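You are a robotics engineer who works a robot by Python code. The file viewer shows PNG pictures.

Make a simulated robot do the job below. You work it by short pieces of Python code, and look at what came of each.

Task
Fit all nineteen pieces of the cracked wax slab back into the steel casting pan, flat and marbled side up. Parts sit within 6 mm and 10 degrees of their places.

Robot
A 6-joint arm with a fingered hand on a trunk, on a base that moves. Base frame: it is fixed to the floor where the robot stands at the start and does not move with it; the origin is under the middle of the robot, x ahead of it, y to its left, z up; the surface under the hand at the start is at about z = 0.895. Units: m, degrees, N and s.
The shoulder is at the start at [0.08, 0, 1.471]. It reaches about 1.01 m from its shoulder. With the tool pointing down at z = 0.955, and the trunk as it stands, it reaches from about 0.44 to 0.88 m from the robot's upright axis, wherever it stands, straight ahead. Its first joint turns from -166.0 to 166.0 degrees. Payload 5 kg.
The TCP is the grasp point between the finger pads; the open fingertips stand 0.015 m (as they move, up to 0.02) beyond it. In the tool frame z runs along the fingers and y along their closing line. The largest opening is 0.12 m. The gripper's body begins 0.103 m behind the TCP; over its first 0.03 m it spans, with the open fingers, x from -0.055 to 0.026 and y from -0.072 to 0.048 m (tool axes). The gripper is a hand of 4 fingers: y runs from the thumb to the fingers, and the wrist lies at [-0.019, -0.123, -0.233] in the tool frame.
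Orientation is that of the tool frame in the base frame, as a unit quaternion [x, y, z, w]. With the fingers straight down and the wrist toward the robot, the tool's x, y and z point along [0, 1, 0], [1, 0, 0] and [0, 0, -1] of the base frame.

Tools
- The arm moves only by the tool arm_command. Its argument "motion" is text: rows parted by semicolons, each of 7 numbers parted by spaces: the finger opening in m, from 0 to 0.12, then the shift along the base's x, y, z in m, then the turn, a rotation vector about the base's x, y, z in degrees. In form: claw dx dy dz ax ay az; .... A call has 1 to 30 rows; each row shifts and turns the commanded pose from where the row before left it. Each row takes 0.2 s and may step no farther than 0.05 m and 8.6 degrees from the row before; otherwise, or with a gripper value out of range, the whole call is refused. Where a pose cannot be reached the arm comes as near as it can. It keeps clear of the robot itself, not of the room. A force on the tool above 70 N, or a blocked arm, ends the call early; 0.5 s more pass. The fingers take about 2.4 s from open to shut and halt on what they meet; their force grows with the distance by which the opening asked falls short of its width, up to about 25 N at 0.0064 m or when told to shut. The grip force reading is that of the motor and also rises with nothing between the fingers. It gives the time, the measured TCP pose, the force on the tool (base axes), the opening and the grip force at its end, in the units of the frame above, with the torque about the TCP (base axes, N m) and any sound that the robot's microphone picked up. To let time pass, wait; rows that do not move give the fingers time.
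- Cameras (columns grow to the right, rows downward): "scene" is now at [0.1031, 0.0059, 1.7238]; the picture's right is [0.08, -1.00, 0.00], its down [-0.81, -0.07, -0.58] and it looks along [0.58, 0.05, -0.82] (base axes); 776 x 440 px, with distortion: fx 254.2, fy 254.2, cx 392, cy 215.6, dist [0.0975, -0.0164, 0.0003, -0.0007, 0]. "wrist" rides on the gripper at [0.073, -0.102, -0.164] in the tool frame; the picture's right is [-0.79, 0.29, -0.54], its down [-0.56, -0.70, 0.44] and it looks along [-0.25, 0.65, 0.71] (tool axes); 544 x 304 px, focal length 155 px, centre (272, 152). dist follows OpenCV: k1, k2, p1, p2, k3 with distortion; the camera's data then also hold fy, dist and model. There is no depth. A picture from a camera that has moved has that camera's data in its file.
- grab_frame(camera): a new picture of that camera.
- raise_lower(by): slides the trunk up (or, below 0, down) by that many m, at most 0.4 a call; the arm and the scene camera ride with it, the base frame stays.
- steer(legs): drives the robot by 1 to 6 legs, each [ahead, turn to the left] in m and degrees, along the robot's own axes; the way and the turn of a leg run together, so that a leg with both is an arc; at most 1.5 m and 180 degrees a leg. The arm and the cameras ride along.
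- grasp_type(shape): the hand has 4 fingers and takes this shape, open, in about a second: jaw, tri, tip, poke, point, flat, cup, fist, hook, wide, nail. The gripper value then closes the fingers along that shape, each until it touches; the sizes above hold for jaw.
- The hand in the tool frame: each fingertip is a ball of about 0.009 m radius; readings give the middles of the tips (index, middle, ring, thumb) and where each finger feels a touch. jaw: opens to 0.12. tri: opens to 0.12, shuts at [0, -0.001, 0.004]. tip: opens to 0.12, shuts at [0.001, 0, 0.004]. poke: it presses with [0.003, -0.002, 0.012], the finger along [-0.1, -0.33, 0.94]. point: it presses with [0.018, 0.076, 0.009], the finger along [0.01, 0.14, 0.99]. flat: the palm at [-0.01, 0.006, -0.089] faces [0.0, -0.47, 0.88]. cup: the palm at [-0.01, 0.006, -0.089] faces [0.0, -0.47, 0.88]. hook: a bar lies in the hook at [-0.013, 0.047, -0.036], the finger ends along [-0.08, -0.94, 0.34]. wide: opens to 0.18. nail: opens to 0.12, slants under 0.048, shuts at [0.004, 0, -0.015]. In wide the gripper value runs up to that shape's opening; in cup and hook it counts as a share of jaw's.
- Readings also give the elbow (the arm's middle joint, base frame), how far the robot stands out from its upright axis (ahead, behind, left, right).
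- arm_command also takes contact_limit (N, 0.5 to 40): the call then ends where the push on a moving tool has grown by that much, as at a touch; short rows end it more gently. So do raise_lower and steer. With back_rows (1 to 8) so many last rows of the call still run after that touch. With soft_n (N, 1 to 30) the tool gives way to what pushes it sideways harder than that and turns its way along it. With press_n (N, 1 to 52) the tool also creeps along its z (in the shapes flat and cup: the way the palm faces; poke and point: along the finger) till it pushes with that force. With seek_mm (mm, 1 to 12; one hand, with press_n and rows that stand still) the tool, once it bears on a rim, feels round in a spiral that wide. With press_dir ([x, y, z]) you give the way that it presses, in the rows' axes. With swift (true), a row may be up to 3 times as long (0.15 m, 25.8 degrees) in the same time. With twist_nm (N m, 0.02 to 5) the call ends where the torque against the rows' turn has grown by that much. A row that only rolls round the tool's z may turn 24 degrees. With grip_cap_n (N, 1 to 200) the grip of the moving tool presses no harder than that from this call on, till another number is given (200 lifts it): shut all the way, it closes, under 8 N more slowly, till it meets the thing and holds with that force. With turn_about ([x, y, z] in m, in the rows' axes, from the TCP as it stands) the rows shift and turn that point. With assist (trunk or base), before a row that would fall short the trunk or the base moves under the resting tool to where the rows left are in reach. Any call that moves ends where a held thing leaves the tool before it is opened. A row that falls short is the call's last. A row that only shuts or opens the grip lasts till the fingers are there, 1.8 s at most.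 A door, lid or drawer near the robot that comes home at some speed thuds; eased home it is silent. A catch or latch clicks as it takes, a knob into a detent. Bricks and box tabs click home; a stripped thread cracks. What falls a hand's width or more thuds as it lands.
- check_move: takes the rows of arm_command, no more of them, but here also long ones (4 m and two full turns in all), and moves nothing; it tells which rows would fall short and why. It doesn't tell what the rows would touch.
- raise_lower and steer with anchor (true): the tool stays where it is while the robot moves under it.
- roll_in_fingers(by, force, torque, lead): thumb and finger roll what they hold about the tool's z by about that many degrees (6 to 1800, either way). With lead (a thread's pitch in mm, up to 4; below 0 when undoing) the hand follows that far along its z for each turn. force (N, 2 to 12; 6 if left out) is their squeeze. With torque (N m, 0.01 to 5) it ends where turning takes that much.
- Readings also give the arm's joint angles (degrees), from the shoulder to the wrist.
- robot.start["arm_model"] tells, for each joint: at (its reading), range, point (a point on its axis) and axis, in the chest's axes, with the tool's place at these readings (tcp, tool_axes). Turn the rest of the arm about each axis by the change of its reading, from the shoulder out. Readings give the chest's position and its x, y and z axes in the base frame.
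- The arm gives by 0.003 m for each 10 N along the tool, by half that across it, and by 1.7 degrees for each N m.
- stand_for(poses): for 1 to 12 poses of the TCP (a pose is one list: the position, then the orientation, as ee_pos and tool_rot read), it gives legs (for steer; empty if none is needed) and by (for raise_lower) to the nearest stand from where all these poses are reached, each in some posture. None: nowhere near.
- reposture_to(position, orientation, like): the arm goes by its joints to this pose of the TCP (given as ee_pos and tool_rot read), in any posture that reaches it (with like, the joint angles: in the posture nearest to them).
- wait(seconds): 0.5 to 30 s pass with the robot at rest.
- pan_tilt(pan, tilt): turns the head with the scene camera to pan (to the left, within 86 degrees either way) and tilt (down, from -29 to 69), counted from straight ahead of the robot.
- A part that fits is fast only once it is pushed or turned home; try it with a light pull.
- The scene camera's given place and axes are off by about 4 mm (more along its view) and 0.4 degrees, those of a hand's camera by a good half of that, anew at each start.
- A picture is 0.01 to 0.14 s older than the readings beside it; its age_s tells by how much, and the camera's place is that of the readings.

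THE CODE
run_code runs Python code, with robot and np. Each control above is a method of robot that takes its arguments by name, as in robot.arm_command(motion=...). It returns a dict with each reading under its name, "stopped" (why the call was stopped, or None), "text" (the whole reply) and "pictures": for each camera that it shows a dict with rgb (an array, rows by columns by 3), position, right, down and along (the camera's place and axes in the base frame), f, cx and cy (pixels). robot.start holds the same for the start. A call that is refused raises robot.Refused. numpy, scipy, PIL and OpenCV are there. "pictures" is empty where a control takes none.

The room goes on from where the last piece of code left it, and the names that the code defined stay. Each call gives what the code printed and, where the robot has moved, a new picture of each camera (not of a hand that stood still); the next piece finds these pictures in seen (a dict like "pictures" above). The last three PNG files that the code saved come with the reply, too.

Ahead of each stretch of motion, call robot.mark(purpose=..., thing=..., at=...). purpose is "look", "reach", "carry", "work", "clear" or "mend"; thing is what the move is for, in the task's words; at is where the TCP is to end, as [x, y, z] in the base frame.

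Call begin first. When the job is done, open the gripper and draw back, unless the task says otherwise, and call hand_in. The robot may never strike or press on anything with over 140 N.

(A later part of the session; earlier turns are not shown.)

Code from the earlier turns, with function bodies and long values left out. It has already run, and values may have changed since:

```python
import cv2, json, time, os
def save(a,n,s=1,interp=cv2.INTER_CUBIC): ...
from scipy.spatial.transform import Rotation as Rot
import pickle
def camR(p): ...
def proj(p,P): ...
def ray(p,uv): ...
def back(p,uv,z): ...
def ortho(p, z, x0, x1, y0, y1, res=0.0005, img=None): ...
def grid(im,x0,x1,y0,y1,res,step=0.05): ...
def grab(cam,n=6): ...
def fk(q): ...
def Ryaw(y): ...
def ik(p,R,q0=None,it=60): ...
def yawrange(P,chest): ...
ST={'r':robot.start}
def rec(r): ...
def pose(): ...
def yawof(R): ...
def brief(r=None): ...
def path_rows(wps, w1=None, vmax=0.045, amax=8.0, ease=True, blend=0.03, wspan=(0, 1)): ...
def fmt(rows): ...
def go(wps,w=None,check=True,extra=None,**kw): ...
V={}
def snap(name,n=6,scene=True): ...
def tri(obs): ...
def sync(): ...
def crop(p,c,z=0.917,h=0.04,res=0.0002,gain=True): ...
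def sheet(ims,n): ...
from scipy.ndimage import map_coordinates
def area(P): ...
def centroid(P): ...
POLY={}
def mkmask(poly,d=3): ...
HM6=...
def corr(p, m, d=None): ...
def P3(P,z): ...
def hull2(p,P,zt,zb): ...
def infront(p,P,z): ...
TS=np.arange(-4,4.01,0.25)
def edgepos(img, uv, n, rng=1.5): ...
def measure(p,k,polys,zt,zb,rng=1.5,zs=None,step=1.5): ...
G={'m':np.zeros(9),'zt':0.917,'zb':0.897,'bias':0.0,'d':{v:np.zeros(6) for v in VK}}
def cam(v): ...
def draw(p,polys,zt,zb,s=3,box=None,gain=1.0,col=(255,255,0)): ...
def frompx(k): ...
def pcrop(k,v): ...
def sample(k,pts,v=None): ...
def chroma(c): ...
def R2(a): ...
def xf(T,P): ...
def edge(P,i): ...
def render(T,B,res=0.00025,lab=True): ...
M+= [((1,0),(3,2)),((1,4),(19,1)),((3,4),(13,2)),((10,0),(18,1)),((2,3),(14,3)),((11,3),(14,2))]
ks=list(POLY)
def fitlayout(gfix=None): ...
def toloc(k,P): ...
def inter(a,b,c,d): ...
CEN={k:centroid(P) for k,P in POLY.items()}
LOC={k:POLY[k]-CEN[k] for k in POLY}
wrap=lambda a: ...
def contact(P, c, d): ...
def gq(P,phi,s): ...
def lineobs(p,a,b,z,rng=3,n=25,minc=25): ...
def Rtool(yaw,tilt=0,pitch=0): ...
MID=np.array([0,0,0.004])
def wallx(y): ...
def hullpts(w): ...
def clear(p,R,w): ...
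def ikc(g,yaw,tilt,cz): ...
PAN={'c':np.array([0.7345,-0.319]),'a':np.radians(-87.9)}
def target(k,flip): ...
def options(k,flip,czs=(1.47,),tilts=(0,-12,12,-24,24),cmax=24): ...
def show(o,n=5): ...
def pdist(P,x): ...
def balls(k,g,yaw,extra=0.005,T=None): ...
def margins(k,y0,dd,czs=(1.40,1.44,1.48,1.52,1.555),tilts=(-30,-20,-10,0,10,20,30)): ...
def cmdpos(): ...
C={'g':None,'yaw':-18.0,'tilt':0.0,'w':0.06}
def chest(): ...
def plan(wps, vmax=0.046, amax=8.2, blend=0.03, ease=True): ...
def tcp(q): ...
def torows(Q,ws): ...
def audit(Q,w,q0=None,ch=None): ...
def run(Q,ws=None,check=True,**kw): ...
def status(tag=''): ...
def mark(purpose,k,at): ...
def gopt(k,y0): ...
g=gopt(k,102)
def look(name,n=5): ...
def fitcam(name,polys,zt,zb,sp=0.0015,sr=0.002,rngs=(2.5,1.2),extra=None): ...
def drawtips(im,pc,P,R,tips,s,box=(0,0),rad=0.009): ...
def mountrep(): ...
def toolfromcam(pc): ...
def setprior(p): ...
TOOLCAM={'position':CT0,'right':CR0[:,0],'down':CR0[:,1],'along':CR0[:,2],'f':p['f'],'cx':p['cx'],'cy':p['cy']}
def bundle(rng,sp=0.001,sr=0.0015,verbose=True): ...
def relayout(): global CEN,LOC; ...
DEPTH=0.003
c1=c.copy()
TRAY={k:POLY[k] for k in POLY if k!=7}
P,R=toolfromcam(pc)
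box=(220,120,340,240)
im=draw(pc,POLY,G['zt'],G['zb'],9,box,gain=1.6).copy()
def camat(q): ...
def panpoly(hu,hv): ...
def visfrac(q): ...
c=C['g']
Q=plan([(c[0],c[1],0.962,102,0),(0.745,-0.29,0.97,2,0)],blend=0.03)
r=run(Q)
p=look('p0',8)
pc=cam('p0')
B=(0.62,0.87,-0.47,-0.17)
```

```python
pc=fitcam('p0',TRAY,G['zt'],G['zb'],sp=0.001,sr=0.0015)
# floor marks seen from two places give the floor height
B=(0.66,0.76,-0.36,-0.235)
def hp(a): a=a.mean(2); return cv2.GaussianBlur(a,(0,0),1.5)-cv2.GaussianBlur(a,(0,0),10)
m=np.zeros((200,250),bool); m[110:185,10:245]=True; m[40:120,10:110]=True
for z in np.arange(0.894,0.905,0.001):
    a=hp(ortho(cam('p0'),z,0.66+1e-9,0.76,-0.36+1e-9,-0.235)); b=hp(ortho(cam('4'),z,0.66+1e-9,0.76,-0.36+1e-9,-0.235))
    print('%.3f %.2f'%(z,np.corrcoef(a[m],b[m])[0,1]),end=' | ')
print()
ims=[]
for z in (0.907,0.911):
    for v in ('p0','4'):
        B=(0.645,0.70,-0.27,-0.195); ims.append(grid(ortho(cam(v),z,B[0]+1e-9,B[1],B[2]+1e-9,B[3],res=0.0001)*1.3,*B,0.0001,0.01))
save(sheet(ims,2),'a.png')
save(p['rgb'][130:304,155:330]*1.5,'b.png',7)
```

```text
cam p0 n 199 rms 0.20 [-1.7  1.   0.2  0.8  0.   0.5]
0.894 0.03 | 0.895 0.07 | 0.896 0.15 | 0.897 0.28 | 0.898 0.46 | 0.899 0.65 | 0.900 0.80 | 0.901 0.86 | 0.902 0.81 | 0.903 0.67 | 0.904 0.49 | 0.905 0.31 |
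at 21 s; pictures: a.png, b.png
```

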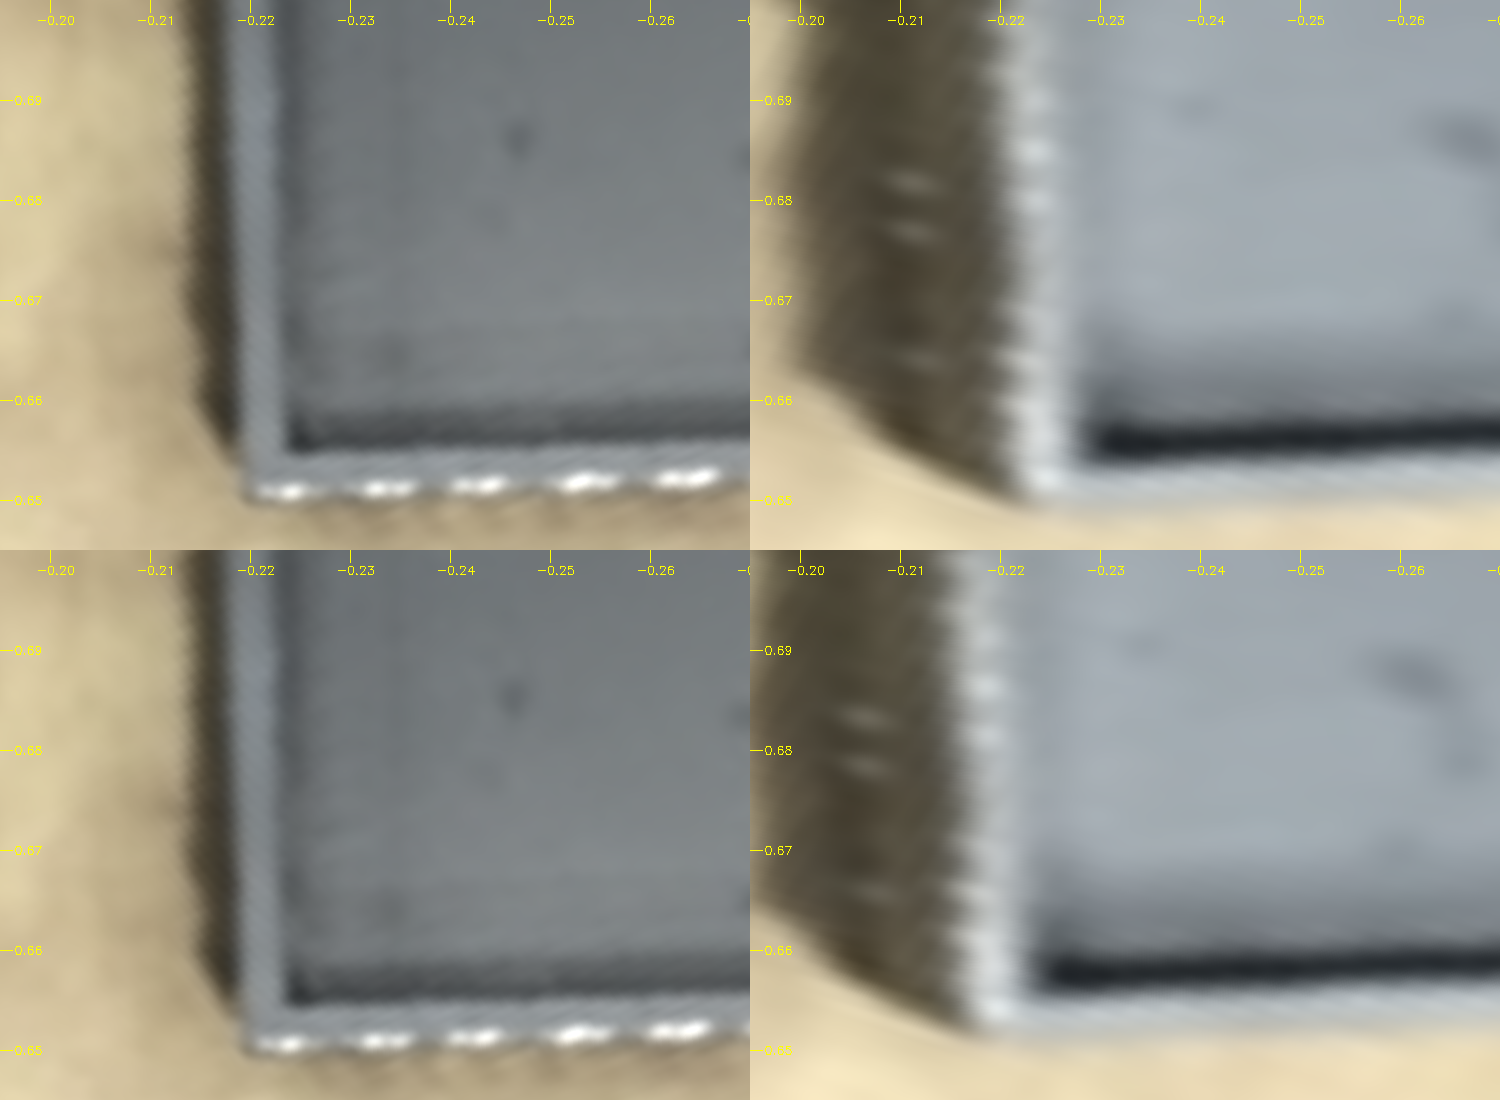

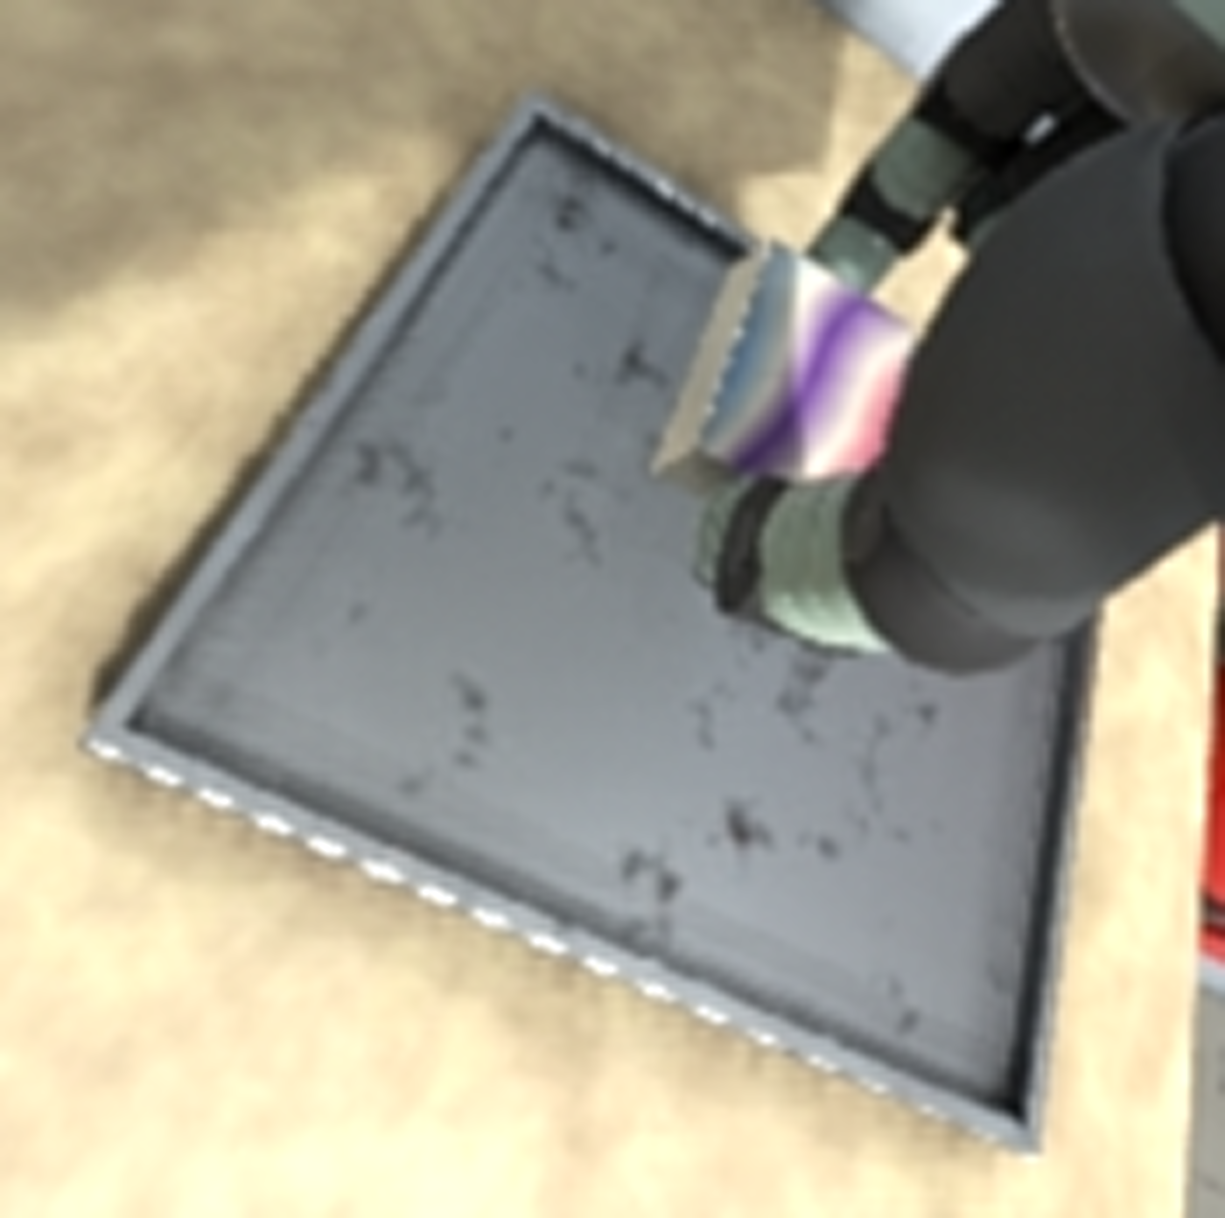

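```python
def edgepos(img,uv,n,rng=1.5,gam=None,hw=1.5):
    gam=G.get('gam',1.0) if gam is None else gam
    pts=uv[None]+TS[:,None]*n[None]
    x=pts[:,0];y=pts[:,1]; x0=np.clip(np.floor(x).astype(int),0,img.shape[1]-2); y0=np.clip(np.floor(y).astype(int),0,img.shape[0]-2); fx=(x-x0)[:,None]; fy=(y-y0)[:,None]
    I=lambda a,b:(img[a,b]/255.0)**gam
    pl=(I(y0,x0)*(1-fx)+I(y0,x0+1)*fx)*(1-fy)+(I(y0+1,x0)*(1-fx)+I(y0+1,x0+1)*fx)*fy; pr=255*pl**(1/gam)
    g=np.linalg.norm(pr[4:]-pr[:-4],axis=1); tg=TS[2:-2]
    i=np.argmax(np.where(np.abs(tg)<=rng,g,0)); t0=tg[i]
    def at(t):
        f=np.clip((t+4)*4,0,len(TS)-1.001); j=int(f); return pl[j]*(1-f+j)+pl[j+1]*(f-j)
    for _ in range(2):
        ci,co=at(t0-hw),at(t0+hw); d=ci-co; c2=d@d
        if c2<1e-7: return None
        s=(pl-co)@d/c2-0.5; j=np.where((s[:-1]>0)&(s[1:]<=0))[0]
        if len(j)==0: return None
        tt=TS[j]+0.25*s[j]/(s[j]-s[j+1]); t0=tt[np.argmin(np.abs(tt-t0))]
    if abs(t0)>rng+0.5: return None
    ci=255*ci**(1/gam); co=255*co**(1/gam)
    return t0,np.linalg.norm(ci-co),ci,co
# edge spread on a long straight bright-dark edge
p5=cam('5'); a,b=edge(POLY[13],5); A,Bq=proj(p5,P3(np.array([a,b]),G['zt'])); a,b=edge(POLY[19],3); A,Bq=proj(p5,P3(np.array([a,b]),G['zt']))
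e=(Bq-A)/np.linalg.norm(Bq-A); n=np.array([e[1],-e[0]]); yy,xx=np.mgrid[0:304,0:544]; u=(xx-A[0])*e[0]+(yy-A[1])*e[1]; d=(xx-A[0])*n[0]+(yy-A[1])*n[1]
m=(u>3)&(u<np.linalg.norm(Bq-A)-3)&(np.abs(d)<4.2); print([(t,int(p5['rgb'][...,0][m&(np.abs(d-t)<0.25)].mean())) for t in np.arange(-4,4.1,0.5)])
VK=list('012345')+['h7','t7']
keep=(dict(POLY),pickle.loads(pickle.dumps(G)))
for gam in (1.0,2.2):
    G['gam']=gam
    for rng in (1.0,1.0): obs=bundle(rng)
    relayout(); s,res=fitlayout(0.0); a=(s.x[1:3]*2000).round(2); s,res=fitlayout(None); print('gam',gam,'closed slab',a,'free g,U,V',(s.x[:3]*[1000,2000,2000]).round(2),'cost',s.cost)
```

```text
[(np.float64(-4.0), 39), (np.float64(-3.5), 37), (np.float64(-3.0), 40), (np.float64(-2.5), 37), (np.float64(-2.0), 38), (np.float64(-1.5), 40), (np.float64(-1.0), 62), (np.float64(-0.5), 108), (np.float64(0.0), 161), (np.float64(0.5), 197), (np.float64(1.0), 216), (np.float64(1.5), 224), (np.float64(2.0), 219), (np.float64(2.5), 214), (np.float64(3.0), 210), (np.float64(3.5), 207), (np.float64(4.0), 204)]
rms px [0.14, 0.15, 0.13, 0.12, 0.09, 0.14, 0.13, 0.14] zt 0.9179 zb 0.9000 bias 0.26 mount [ 0.0744 -0.1036 -0.1665] [ 4.3  1.4 -7.  -0.6] [-0.51 -0.43] ball [ 0.4 -0.3]
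rms px [0.14, 0.15, 0.13, 0.12, 0.09, 0.14, 0.13, 0.14] zt 0.9179 zb 0.9001 bias 0.26 mount [ 0.0744 -0.1036 -0.1666] [ 4.2  1.5 -7.  -0.6] [-0.51 -0.43] ball [ 0.41 -0.3 ]
gam 1.0 closed slab [195.84 146.76] free g,U,V [  0.81 199.17 148.82] cost 1.569655514069631
rms px [0.17, 0.15, 0.14, 0.1, 0.09, 0.14, 0.12, 0.12] zt 0.9180 zb 0.8999 bias 0.03 mount [ 0.0744 -0.1036 -0.1665] [ 4.   1.5 -7.1 -0.8] [-0.52 -0.45] ball [ 0.41 -0.3 ]
rms px [0.17, 0.16, 0.13, 0.1, 0.09, 0.14, 0.12, 0.12] zt 0.9180 zb 0.9000 bias 0.03 mount [ 0.0744 -0.1037 -0.1665] [ 4.   1.5 -7.1 -0.8] [-0.52 -0.45] ball [ 0.41 -0.3 ]
gam 2.2 closed slab [194.88 146.05] free g,U,V [  1.08 199.31 148.8 ] cost 1.4532903723545005
at 21 s; pictures: none, as the robot has not moved
```

```python
s,res=fitlayout(0.001); TT={k:s.x[3+3*j:6+3*j] for j,k in enumerate(ks)}; print(s.x[1:3]*2000)
r=res(s.x); print([(M[i],r[3*i:3*i+2].round(1).tolist()) for i in range(len(M)) if np.abs(r[3*i:3*i+2]).max()>0.3])
TRAY={k:POLY[k] for k in POLY if k!=7}
pc=fitcam('p0',TRAY,G['zt'],G['zb'],sp=0.001,sr=0.0015)
# pan: cx, cy, angle, hu, hv, wall, z rim, z floor, z table
PP=np.array([0.7325,-0.3225,np.radians(-88.05),0.1005,0.0755,0.004,0.9105,0.9005,0.895])
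def panlines(x):
    T=x[:3]; sq=lambda a,b:xf(T,np.array([[-a,-b],[a,-b],[a,b],[-a,b]]))
    I=sq(x[3],x[4]); O=sq(x[3]+x[5],x[4]+x[5])
    return {'it':P3(I,x[6]),'ot':P3(O,x[6]),'ib':P3(I,x[7]),'ob':P3(O,x[8])}
def profile(pc,side,x=None,z=None,lo=0.1,hi=0.9,w=0.014):
    x=PP if x is None else x; a,b=edge(panlines(x)['it'],side); e=(b-a)/np.linalg.norm(b-a); n=np.array([e[1],-e[0],0]); ds=np.arange(-w,w,0.0002)
    X=a+np.linspace(lo,hi,80)[:,None,None]*(b-a)+ds[None,:,None]*n; uv=proj(pc,X)
    return ds,np.stack([map_coordinates(pc['rgb'][...,c],[uv[...,1],uv[...,0]],order=3) for c in range(3)],-1).mean(0)
import matplotlib; matplotlib.use('Agg'); import matplotlib.pyplot as plt
fig,ax=plt.subplots(2,3,figsize=(16,9))
for a_,(v,side,lo,hi,nm) in zip(ax.ravel(),[('p0',0,0.1,0.9,'front'),('p0',1,0.05,0.45,'right'),('p0',2,0.72,0.95,'back'),('p0',3,0.1,0.9,'left'),('4',0,0.1,0.7,'front'),('4',3,0.45,0.9,'left')]):
    ds,pr=profile(cam(v),side,lo=lo,hi=hi)
    for c,col in enumerate('rgb'): a_.plot(ds*1000,(pr[:,c]/255)**2.2,col)
    a_.set_title(v+' '+nm); a_.grid(); a_.set_xticks(np.arange(-14,15,2))
plt.tight_layout(); plt.savefig('a.png',dpi=95); plt.close()
print(cam('p0')['position'],cam('4')['position'])
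```

```text
[198.98836309 148.5997541 ]
[(((2, 1), (16, 4)), [-0.1, 0.4]), (((4, 0), (3, 1)), [0.2, -0.5]), (((3, 5), (10, 1)), [0.0, -0.3]), (((6, 2), (2, 2)), [-0.1, 0.4]), (((3, 4), (13, 2)), [0.3, -0.0]), (((11, 3), (14, 2)), [-0.0, -1.1])]
cam p0 n 198 rms 0.20 [-1.8  1.   0.2  0.2  0.   0.6]
Traceback (most recent call last):
  File "code32", line 16, in <module>
    import matplotlib; matplotlib.use('Agg'); import matplotlib.pyplot as plt
    ^^^^^^^^^^^^^^^^^
ModuleNotFoundError: No module named 'matplotlib'
at 21 s; pictures: none, as the robot has not moved
```

```python
def plot(ds,pr,title,W=530,H=400):
    im=np.full((H,W,3),255,np.uint8); mx=pr.max()*1.05; X=lambda d:((d-ds[0])/(ds[-1]-ds[0])*(W-1))
    for t in range(int(np.ceil(ds[0]*1000)),int(ds[-1]*1000)+1):
        cv2.line(im,(int(X(t/1000)),0),(int(X(t/1000)),H),(120,120,120) if t==0 else (225,225,225),1)
        if t%2==0: cv2.putText(im,str(t),(int(X(t/1000))-8,H-5),0,0.4,(0,0,0),1)
    for c,col in enumerate([(255,0,0),(0,160,0),(0,0,255)]): cv2.polylines(im,[np.stack([X(ds),H-20-pr[:,c]/mx*(H-30)],1).astype(np.int32)],False,col,1,cv2.LINE_AA)
    cv2.putText(im,title,(5,18),0,0.6,(0,0,0),1); return im
ims=[]
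for v,side,lo,hi,nm in [('p0',0,0.1,0.9,'front'),('p0',1,0.05,0.45,'right'),('p0',2,0.72,0.95,'back'),('p0',3,0.1,0.9,'left'),('4',0,0.1,0.7,'front'),('4',3,0.45,0.9,'left')]:
    ds,pr=profile(cam(v),side,lo=lo,hi=hi); ims.append(plot(ds,(np.clip(pr,0,None)/255)**2.2,v+' '+nm))
save(sheet(ims,3),'a.png'); print(cam('p0')['position'],cam('4')['position']); print(panlines(PP)['it'])
```

```text
[ 0.63683468 -0.21726519  1.14145213] [0.76653013 0.06056006 1.1394378 ]
[[ 0.65362397 -0.22462726  0.9105    ]
 [ 0.66046347 -0.42551087  0.9105    ]
 [ 0.81137603 -0.42037274  0.9105    ]
 [ 0.80453653 -0.21948913  0.9105    ]]
at 21 s; pictures: a.png
```

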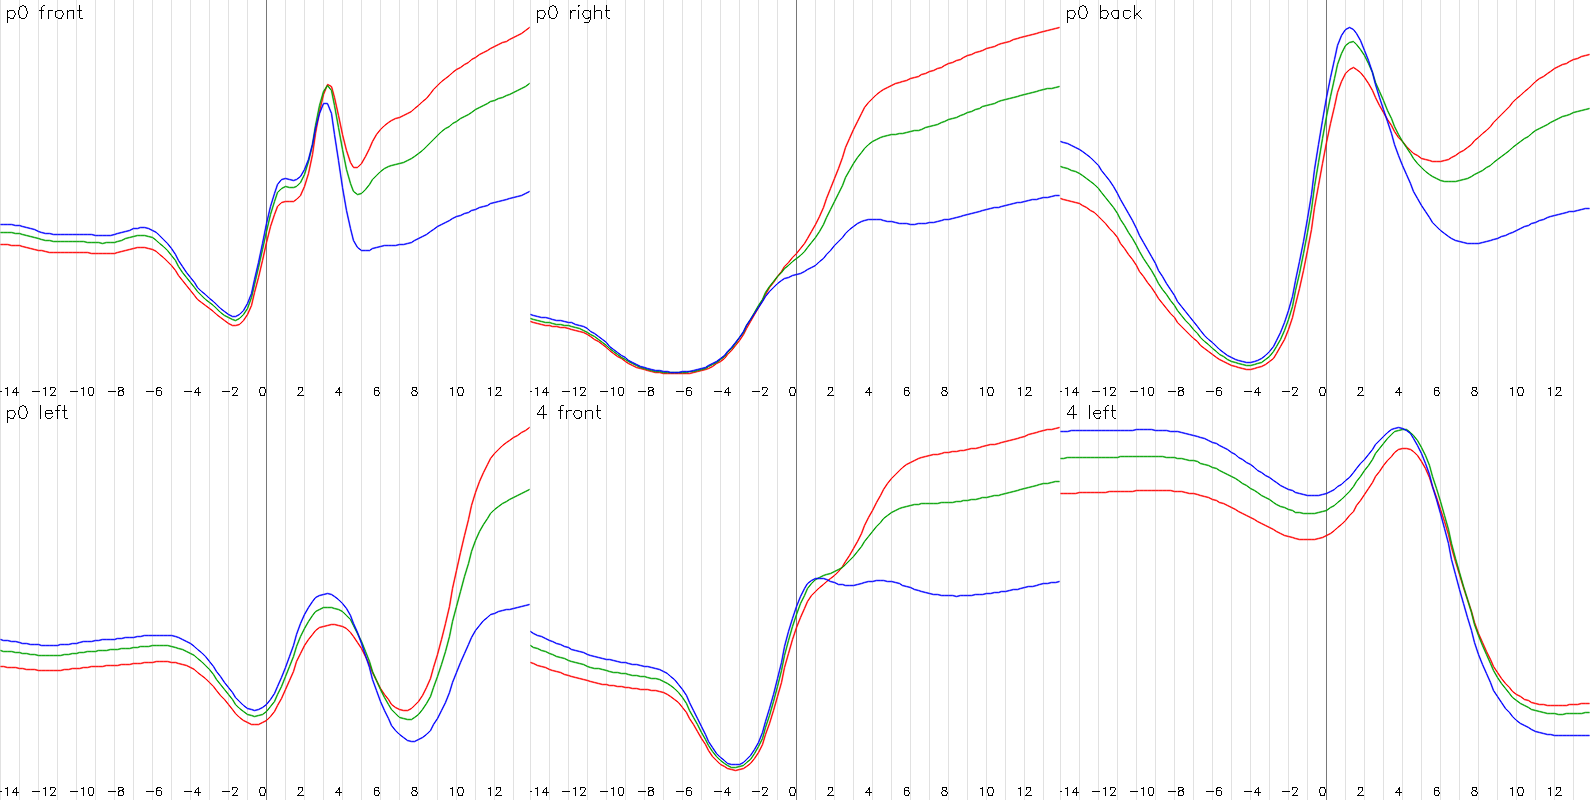

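```python
TH=0.018
HP=np.array([(1632,420,0,0),(1380,470,0,0),(1200,390,0,0),(1000,330,0,0),(940,335,0,0),(915,365,0,0.1),(865,420,0,.6),(840,440,0,.8),(812,480,0,1),(815,503,0,1),(840,510,0,1),(868,505,.3,0),(845,560,.5,0),(835,600,.7,0),(765,608,1,0),(750,640,1,0),(770,675,1,0),(820,688,.8,0),(885,692,.7,0),(930,670,.5,0),(1030,580,0,0),(1080,670,0,0),(1260,790,0,0),(1340,912,0,0),(1632,912,0,0)],float)
def handmask(tips,d=2):
    tc=corr(TOOLCAM,G['m']); dt=proj(tc,tips[3])-proj(tc,[0.0004,-0.0395,0.0031]); di=proj(tc,tips[0])-proj(tc,[-0.0002,0.0394,0.0048])
    return mkmask(HP[:,:2]+3*(HP[:,2:3]*dt+HP[:,3:4]*di),d)
def look(name,n=6):
    p=snap(name,n,scene=False); p['C']=np.r_[C['g'],C['yaw'],C['tilt']]; p['mask']=handmask(p['tips']); setprior(p); G['d'][name]=np.zeros(6); return p
for v in ('g7','p0'): V[v]['mask']=handmask(V[v]['tips'])
def rot6(x): return Rot.from_rotvec([x[4],x[5],0]).as_matrix()@Rot.from_rotvec([0,0,x[2]]).as_matrix()
def verts(k,x):
    R=rot6(x); T=P3(LOC[k],0)@R.T+np.array([x[0],x[1],x[3]]); return T,T-TH*R[:,2]
def planes(T,Bv):
    up=(T[0]-Bv[0]); up/=np.linalg.norm(up); e=np.roll(T,-1,0)-T; n=np.cross(e,up); n/=np.linalg.norm(n,axis=1)[:,None]
    N=np.vstack([up,-up,n]); return N,np.r_[T[0]@up,-Bv[0]@up,(n*T).sum(1)]
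def panwalls(x):
    L=panlines(x); out={}
    for i in range(4):
        T=np.array([L['ot'][i],L['ot'][(i+1)%4],L['it'][(i+1)%4],L['it'][i]]); Bv=T.copy(); Bv[:,2]=x[8]; out[100+i]=planes(T,Bv)
    return out
def cast(pc,uv,solids):
    sh=uv.shape[:-1]; uv=uv.reshape(-1,2); D=ray(pc,uv); o=pc['position']; best=np.full(len(D),np.inf); ID=np.zeros(len(D),int)
    for k,(N,h) in solids.items():
        den=D@N.T; t=(h-N@o)[None]/np.where(np.abs(den)<1e-12,1e-12,den); ti=np.where(den<0,t,-np.inf); to=np.where(den>=0,t,np.inf); f=ti.argmax(1); ti=ti.max(1); hit=(ti<to.min(1))&(ti>0)&(ti<best)
        best[hit]=ti[hit]; ID[hit]=k*100+f[hit]
    H,W=pc['rgb'].shape[:2]; out=(uv[:,0]<1.5)|(uv[:,0]>W-2.5)|(uv[:,1]<1.5)|(uv[:,1]>H-2.5); u=np.clip(np.round(uv).astype(int),0,[W-1,H-1])
    if 'mask' in pc: out|=pc['mask'][u[:,1],u[:,0]]
    ID[out]=-1; return ID.reshape(sh)
def lin(p):
    if 'lin' not in p: p['lin']=(np.clip(p['rgb'],1,255)/255.0)**2.2
    return p['lin']
def samp(img,uv): return np.stack([map_coordinates(img[...,c],[uv[...,1],uv[...,0]],order=1,mode='nearest') for c in range(img.shape[2])],-1)
def chrom(l): c=l**(1/2.2); c=c/c.sum(-1,keepdims=True); return np.stack([c[...,0]-c[...,1],c[...,2]-c[...,1]],-1)
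TEX={}
def maketex(k,views):
    xs=np.arange(-0.04,0.04,0.0018); X=np.stack(np.meshgrid(xs,xs),-1).reshape(-1,2); X=X[[pdist(LOC[k],x)<-0.002 for x in X]]; acc=np.zeros((len(X),3)); W=np.zeros(len(X))
    for v in views:
        pc=cam(v); pc['lin']=lin(V[v]); Y=P3(X+CEN[k],G['zt'])
        if not infront(pc,POLY[k],G['zt']): continue
        uv=proj(pc,Y); J=np.stack([proj(pc,Y+[1e-3,0,0])-uv,proj(pc,Y+[0,1e-3,0])-uv],-1); sv=np.linalg.svd(J,compute_uv=False)[:,1]
        sol={k:planes(*verts(k,np.r_[CEN[k],0,G['zt'],0,0]))}; ok=np.ones(len(X),bool)
        for o in ((0,0),(1.7,0),(-1.7,0),(0,1.7),(0,-1.7)): ok&=cast(pc,uv+o,sol)==k*100
        c=samp(pc['lin'],uv); ok&=c.max(1)<0.95; c=c/c.sum(1,keepdims=True); w=ok*sv**5; acc+=c*w[:,None]; W+=w
    ok=W>0.4**5; TEX[k]=(X[ok],chrom(acc[ok]/W[ok,None]))
for k in ks: maketex(k,VK)
OFS=np.array([-2.2,-0.35,0.35,1.2,2.2])
def valley(L,uv,n,rng):
    pr=samp(L,uv[None]+TS[:,None]*n).sum(1); pr=np.log(pr); c=(pr[:-12]+pr[12:])/2-pr[6:-6]; tg=TS[6:-6]; i=np.argmax(np.where(np.abs(tg)<=rng,c,-9))
    if c[i]<0.12 or abs(tg[i])>rng-0.1: return None
    t0=tg[i]; pl=np.exp(pr); a,b=np.interp([t0-2,t0+2],TS,pl)
    if max(a,b)>1.8*min(a,b): return None
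    m=np.abs(TS-t0)<=2; base=a+(b-a)*np.clip((TS[m]-t0)/2+0.5,0,1); d=np.clip(1-pl[m]/base,0,None)
    if d.sum()<1e-3: return None
    return (d*d*TS[m]).sum()/(d*d).sum(),d.sum()*0.25
def gather(pc,X,pp,rng,use=None,tex=True):
    VV={k:verts(k,x) for k,x in X.items()}; VV={k:v for k,v in VV.items() if ((np.vstack(v)-pc['position'])@camR(pc)[2]>0.03).all()}
    sol={k:planes(*v) for k,v in VV.items()}
    if pp is not None: sol.update(panwalls(pp))
    E_=[];CR=[];TX=[];PE=[]; L=pc['lin']
    for k,(T,Bv) in VV.items():
        if use is not None and k not in use: continue
        n=len(T); c=proj(pc,T.mean(0)); UT=proj(pc,T)
        if UT[:,0].max()<0 or UT[:,0].min()>544 or UT[:,1].max()<0 or UT[:,1].min()>304: continue
        for lev,U in ((0,UT),(1,proj(pc,Bv))):
            for i in range(n):
                j=(i+1)%n; d=U[j]-U[i]; Ln=np.linalg.norm(d); facing=sol[k][0][2+i]@pc['position']>sol[k][1][2+i]
                if Ln<4.5 or (lev and not facing): continue
                nn=np.array([d[1],-d[0]])/Ln; d0=UT[j]-UT[i]; n0=np.array([d0[1],-d0[0]]); nn*=np.sign(n0@(UT[i]-c))
                uv=U[i]+np.linspace(2/Ln,1-2/Ln,max(1,int((Ln-4)/1.8)+1))[:,None]*d; ID=cast(pc,uv[:,None]+OFS[None,:,None]*nn,sol); me=k*100+(2+i if lev else 0)
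                for u,ids in zip(uv,ID):
                    if ids[0]!=me or ids[1]!=me or (ids<0).any(): continue
                    tops=[q for q in ids[2:] if q%100==0 and 0<q<10000]
                    if not lev and tops and abs(X[tops[0]//100][3]-X[k][3])<0.002:
                        j2=tops[0]//100
                        if (j2,k) in ADJ and (k<j2 or (use is not None and j2 not in use)):
                            a,b=proj(pc,np.array(edge(VV[j2][0],ADJ[j2,k]))); e=b-a; w=np.cross(a-u,e)/np.cross(nn,e)
                            if -1<w<2.6:
                                m=valley(L,u+nn*w/2,nn,min(rng+0.25,2.0))
                                if m: CR.append((k,i,j2,ADJ[j2,k],u+nn*(w/2+m[0]),nn,m[1],w))
                        continue
                    if not(ids[2]==ids[3]==ids[4]): continue
                    m=edgepos(pc['rgb'],u,nn,rng)
                    if m is None or m[1]<28: continue
                    side=ids[2]//100==k
                    if (side or lev) and m[2].max()<m[3].max()+8: continue
                    E_.append((k,i,lev,u+m[0]*nn,nn,min(1,m[1]/90)*(0.4 if lev else 0.6 if side else 1)))
        if tex:
            Y=P3(TEX[k][0],0)@rot6(X[k]).T+np.array(X[k])[[0,1,3]]; uv=proj(pc,Y); ok=np.ones(len(Y),bool)
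            for o in ((1.8,0),(-1.8,0),(0,1.8),(0,-1.8)): ok&=cast(pc,uv+o,sol)==k*100
            ok&=samp(L,uv).max(1)<0.95
            if ok.sum()>40:
                px=abs(area(UT))*ok.sum()/len(ok); TX.append((k,P3(TEX[k][0][ok],0),TEX[k][1][ok],min(1,np.sqrt(px/2.5/ok.sum()))))
    if pp is not None:
        PLn=panlines(pp); Lk=L[...,:1]-0.84*L[...,2:3]
        for i in range(4):
            for kind,sg in (('it',-1),('ot',1)):
                a,b=edge(PLn[kind],i); e=(b-a)/np.linalg.norm(b-a); no=np.array([e[1],-e[0],0])*sg; Y=a+np.linspace(0.04,0.96,70)[:,None]*(b-a); Y=Y[(Y-pc['position'])@camR(pc)[2]>0.04]
                if not len(Y): continue
                uv=proj(pc,Y); t=proj(pc,Y+e*1e-3)-uv; tl=np.linalg.norm(t,axis=1); nn=np.stack([t[:,1],-t[:,0]],1)/tl[:,None]; sc=((proj(pc,Y+no*1e-3)-uv)*nn).sum(1); nn*=np.sign(sc)[:,None]; sc=np.abs(sc)
                ID=cast(pc,uv[:,None]+OFS[None,:,None]*nn[:,None],sol); tmp=[]
                for u,n_,ids,s_,t_ in zip(uv,nn,ID,sc,tl):
                    if (ids<0).any() or ids[1]!=(100+i)*100 or ((ids>0)&(ids<10000)).any() or s_<0.4: continue
                    w=min(1,np.sqrt(t_*1000*np.linalg.norm(b-a)/70/1.8))
                    if kind=='ot' and ids[3]==0:
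                        pr=samp(Lk,u[None]+TS[:,None]*n_)[:,0]; g=pr[4:]-pr[:-4]; j=np.argmax(np.where(np.abs(TS[2:-2])<=rng,g,-9)); t0=TS[2+j]; lo,hi=np.interp([t0-1.5,t0+1.5],TS,pr)
                        if hi-lo<0.02 or abs(lo)>0.4*hi: continue
                        s=pr-(lo+hi)/2; q=np.where((s[:-1]<0)&(s[1:]>=0))[0]
                        if not len(q): continue
                        tt=TS[q]-0.25*s[q]/(s[q+1]-s[q]); t0=tt[np.argmin(np.abs(tt-t0))]; tmp.append((kind,i,u+t0*n_,n_,0.7*w,0))
                    else:
                        m=edgepos(pc['rgb'],u,n_,rng,hw=1.3)
                        if m is None or m[1]<25 or m[2][2]<m[3][2]+12: continue
                        pk=samp(L,u[None]+np.array([-1.5,-1,-0.5,0])[:,None]*n_+m[0]*n_)[:,2].max(); tmp.append((kind,i,u+m[0]*n_,n_,0.5*w,pk))
                pk=[x[5] for x in tmp if x[5]>0]
                if pk:
                    lo=np.percentile(pk,20); gl=np.percentile(pk,90)>1.7*lo; tmp=[x[:4]+(x[4]*(0.4 if gl and x[5]>0 else 1),x[5]) for x in tmp if x[5]<1.3*lo]
                PE+=tmp
    return E_,CR,TX,PE
ADJ={}
for a,b in M: ADJ[a[0],b[0]]=a[1]; ADJ[b[0],a[0]]=b[1]
def ldist(a,b,uv,n):
    e=b-a; nn=np.stack([e[:,1],-e[:,0]],1)/np.linalg.norm(e,axis=1)[:,None]; nn*=np.sign((nn*n).sum(1))[:,None]; return ((uv-a)*nn).sum(1)
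def mkres(pc0,ob):
    E_,CR,TX,PE=ob; kk=sorted({x[0] for x in E_}|{x[0] for x in CR}|{x[2] for x in CR}); off=dict(zip(kk,np.r_[0,np.cumsum([2*len(LOC[k]) for k in kk])]))
    ix=lambda k,i,lev=0:off[k]+lev*len(LOC[k])+i%len(LOC[k]); A=lambda L,j:np.array([x[j] for x in L])
    if E_: ea=np.array([ix(x[0],x[1],x[2]) for x in E_]); eb=np.array([ix(x[0],x[1]+1,x[2]) for x in E_]); eu,en,ew=A(E_,3),A(E_,4),A(E_,5)
    if CR: ci=np.array([[ix(x[0],x[1]),ix(x[0],x[1]+1),ix(x[2],x[3]),ix(x[2],x[3]+1)] for x in CR]); cu,cn=A(CR,4),A(CR,5)
    if PE: pa=np.array([(4 if x[0]=='ot' else 0)+x[1] for x in PE]); pb=np.array([(4 if x[0]=='ot' else 0)+(x[1]+1)%4 for x in PE]); pu,pn,pw=A(PE,2),A(PE,3),A(PE,4)
    CI=chrom(pc0['lin']) if TX else None
    def f(pc,X,pp):
        r=[np.zeros(0)]*4
        if kk: U=proj(pc,np.vstack([np.vstack(verts(k,X[k])) for k in kk]))
        if E_: r[0]=(ldist(U[ea],U[eb],eu,en)-G['bias'])*ew/0.2
        if CR: r[1]=(ldist(U[ci[:,0]],U[ci[:,1]],cu,cn)+ldist(U[ci[:,2]],U[ci[:,3]],cu,cn))/2*0.6/0.2
        if TX:
            t=[]
            for k,Y,c0,w in TX:
                c=samp(CI,proj(pc,Y@rot6(X[k]).T+np.array(X[k])[[0,1,3]])); c=c-c.mean(0); c1=c0-c0.mean(0); a=(c*c1).sum()/(c1*c1).sum(); t.append((c-a*c1).ravel()*w/0.035)
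            r[2]=np.concatenate(t)
        if PE:
            L=panlines(pp); Y=np.vstack([L['it'],L['ot']]); Rc=camR(pc); Nn=np.cross(Y[pa]-pc['position'],Y[pb]-pc['position'])@Rc.T; Nn/=np.linalg.norm(Nn[:,:2],axis=1)[:,None]; Nn*=np.sign((Nn[:,:2]*pn).sum(1))[:,None]
            r[3]=(Nn[:,0]*(pu[:,0]-pc['cx'])+Nn[:,1]*(pu[:,1]-pc['cy'])+Nn[:,2]*pc['f'])*pw/0.2
        return r
    return f
def solve(names,X,SX,pp,SP=None,sd=(0.001,0.0015),rngs=(2.0,1.2,1.0),per=None,verbose=True,use=None,d0=None):
    # X: piece poses, SX: their sigmas (0 = fixed), per: pieces that stand in each view
    X={k:np.array(x,float) for k,x in X.items()}; pp=None if pp is None else np.array(pp,float); idx=[]; mu=[]; sig=[]
    for v in names:
        lin(V[v])
        for j in range(6):
            s=sd[v] if isinstance(sd,dict) else sd; s=s[0] if j<3 else s[1]
            if s>0: idx.append((G['d'][v],j)); mu.append(0 if d0 is None or v not in d0 else d0[v][j]); sig.append(s)
    for k,s in SX.items():
        for j in range(6):
            if s[j]>0: idx.append((X[k],j)); mu.append(X[k][j]); sig.append(s[j])
    if SP is not None:
        for j in range(9):
            if SP[j]>0: idx.append((pp,j)); mu.append(pp[j]); sig.append(SP[j])
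    mu=np.array(mu); sig=np.array(sig); get=lambda:np.array([a[j] for a,j in idx])
    def put(x):
        for (a,j),val in zip(idx,x): a[j]=val
    for rng in rngs:
        OB={v:gather(cam(v),{k:X[k] for k in (per[v] if per else X)},pp,rng,use) for v in names}; F={v:mkres(cam(v),OB[v]) for v in names}
        fv=lambda v:np.concatenate(F[v](cam(v),X,pp)); x=get()
        for it in range(3):
            f0={v:fv(v) for v in names}; f=np.concatenate([f0[v] for v in names]); J=np.zeros((len(f),len(x)))
            for j,(a,i) in enumerate(idx):
                own=[v for v in names if a is G['d'][v]]; h=2e-5; a[i]+=h; J[:,j]=np.concatenate([(fv(v)-f0[v])/h if not own or v in own else 0*f0[v] for v in names]); a[i]-=h
            w=0.25/(1+(f/1.5)**2); A=J.T@(J*w[:,None])+np.diag(1/sig**2); x=x-np.linalg.solve(A,J.T@(w*f)+(x-mu)/sig**2); put(x)
    sdv=np.sqrt(np.diag(np.linalg.inv(A))); SO={k:np.zeros(6) for k in SX}
    for (a,j),s in zip(idx,sdv):
        for k in SX:
            if a is X[k]: SO[k][j]=s
    if verbose:
        for v in names: print(' ',v,'n',[len(o) for o in OB[v]],'rms',[round(float(np.sqrt(np.mean(r**2))),2) if len(r) else 0 for r in F[v](cam(v),X,pp)],'d',(G['d'][v]*1000).round(1))
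    ST['ob']=OB; ST['F']=F
    return X,SO,pp
def overlay(name,X,pp,box=None,s=6,gain=None,pts=True):
    pc=cam(name); rgb=pc['rgb']
    if box is None: box=(120,110,350,304)
    gain=gain or 235/np.percentile(rgb[box[1]:box[3],box[0]:box[2]].max(-1),98)
    im=cv2.resize(np.clip(rgb*gain,0,255).astype(np.uint8),None,fx=s,fy=s,interpolation=cv2.INTER_CUBIC); f=lambda U:np.round(((U+0.5)*s-0.5)*16).astype(np.int32)
    ok=lambda T:((T-pc['position'])@camR(pc)[2]>0.03).all()
    for k,x in X.items():
        T,Bv=verts(k,x)
        if ok(T): cv2.polylines(im,[f(proj(pc,T))],True,(255,255,0),1,cv2.LINE_AA,4)
    if pp is not None:
        for kind in ('it','ot'):
            T=panlines(pp)[kind]
            if ok(T): cv2.polylines(im,[f(proj(pc,T))],True,(0,255,255),1,cv2.LINE_AA,4)
    if pts and name in ST['ob']:
        E_,CR,TX,PE=ST['ob'][name]
        for u,col in [(x[3],(255,0,0)) for x in E_]+[(x[4],(0,255,0)) for x in CR]+[(x[2],(255,0,255)) for x in PE]: cv2.circle(im,tuple(int(a) for a in f(u)),20,col,-1,cv2.LINE_AA,4)
    return im[box[1]*s:box[3]*s,box[0]*s:box[2]*s]
TRX={k:np.r_[CEN[k],0,G['zt'],0,0] for k in ks}
t0=time.time()
X,SO,_=solve(['g7'],TRX,{7:[0.002,0.002,0.05,0,0,0]},None); print('7 moved',((X[7]-TRX[7])*[1e3,1e3,57.3,1e3,57.3,57.3]).round(2),(SO[7]*[1e3,1e3,57.3,1e3,57.3,57.3]).round(2),time.time()-t0)
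def inhand(name,x):
    P,R=toolfromcam(cam(name)); return R.T@(np.array(x)[[0,1,3]]-P),R.T@rot6(x)
def heldpose(H,P,R):
    c=P+R@H[0]; Rw=R@H[1]; z=Rw[:,2]; ax=np.cross([0,0,1.],z); s=np.linalg.norm(ax); rv=ax/max(s,1e-12)*np.arcsin(s); Rz=Rot.from_rotvec(-rv).as_matrix()@Rw
    return np.array([c[0],c[1],np.arctan2(Rz[1,0],Rz[0,0]),c[2],rv[0],rv[1]])
U6=np.array([1e3,1e3,57.3,1e3,57.3,57.3])
H=inhand('g7',X[7]); print(H[0]); save(overlay('g7',X,None,(220,130,330,240),9),'a.png')
del TRX[7]
PP=np.array([0.7325,-0.3215,np.radians(-88.05),0.1005,0.0755,0.0042,0.9094,0.901,0.895])
X=dict(TRX); X[7]=heldpose(H,*toolfromcam(cam('p0')))
X2,SO,PP=solve(['p0','4'],X,{},PP,SP=[0.003,0.003,0.02,0.003,0.003,0.001,0.002,0,0],per={'p0':list(X),'4':list(TRX)},use=list(TRX)); print('pan',PP[:2].round(4),np.degrees(PP[2]),(PP[3:5]*2000).round(2),PP[5:].round(4))
X[7]=heldpose(H,*toolfromcam(cam('p0'))); save(overlay('p0',X,PP,(155,130,330,304),7),'b.png')
X3,SO,_=solve(['p0'],X,{7:[0.001,0.001,0.03,0.0002,0.02,0.02]},PP,sd=(0,0),use=[7]); print('slip',((X3[7]-X[7])*U6).round(2),(SO[7]*U6).round(2))
```

```text
g7 n [592, 0, 7, 0] rms [0.51, 0, 0.14, 0] d [-0.1 -0.9  0.  -0.1 -0.2 -1. ]
7 moved [ 0.15 -0.16 -0.15  0.    0.    0.  ] [0.25 0.87 1.22 0.   0.   0.  ] 2.2989399433135986
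[-0.00012434  0.0003513   0.00072888]
  p0 n [202, 0, 3, 375] rms [0.88, 0, 0.15, 2.56] d [-1.7  0.9  0.2  0.5  0.3  1. ]
  4 n [569, 0, 5, 114] rms [0.46, 0, 0.02, 0.29] d [ 0.7  1.1  0.7  0.6 -0.2  0.5]
pan [ 0.7331 -0.3208] -87.98102373867528 [200.82 151.23] [0.0048 0.9094 0.901  0.895 ]
  p0 n [14, 0, 1, 370] rms [0.14, 0, 0.12, 2.6] d [-1.7  0.9  0.2  0.5  0.3  1. ]
slip [-0.01 -0.09  0.04 -0.   -0.02 -0.02] [0.83 0.25 1.2  0.2  1.08 1.13]
at 21 s; pictures: a.png, b.png
```

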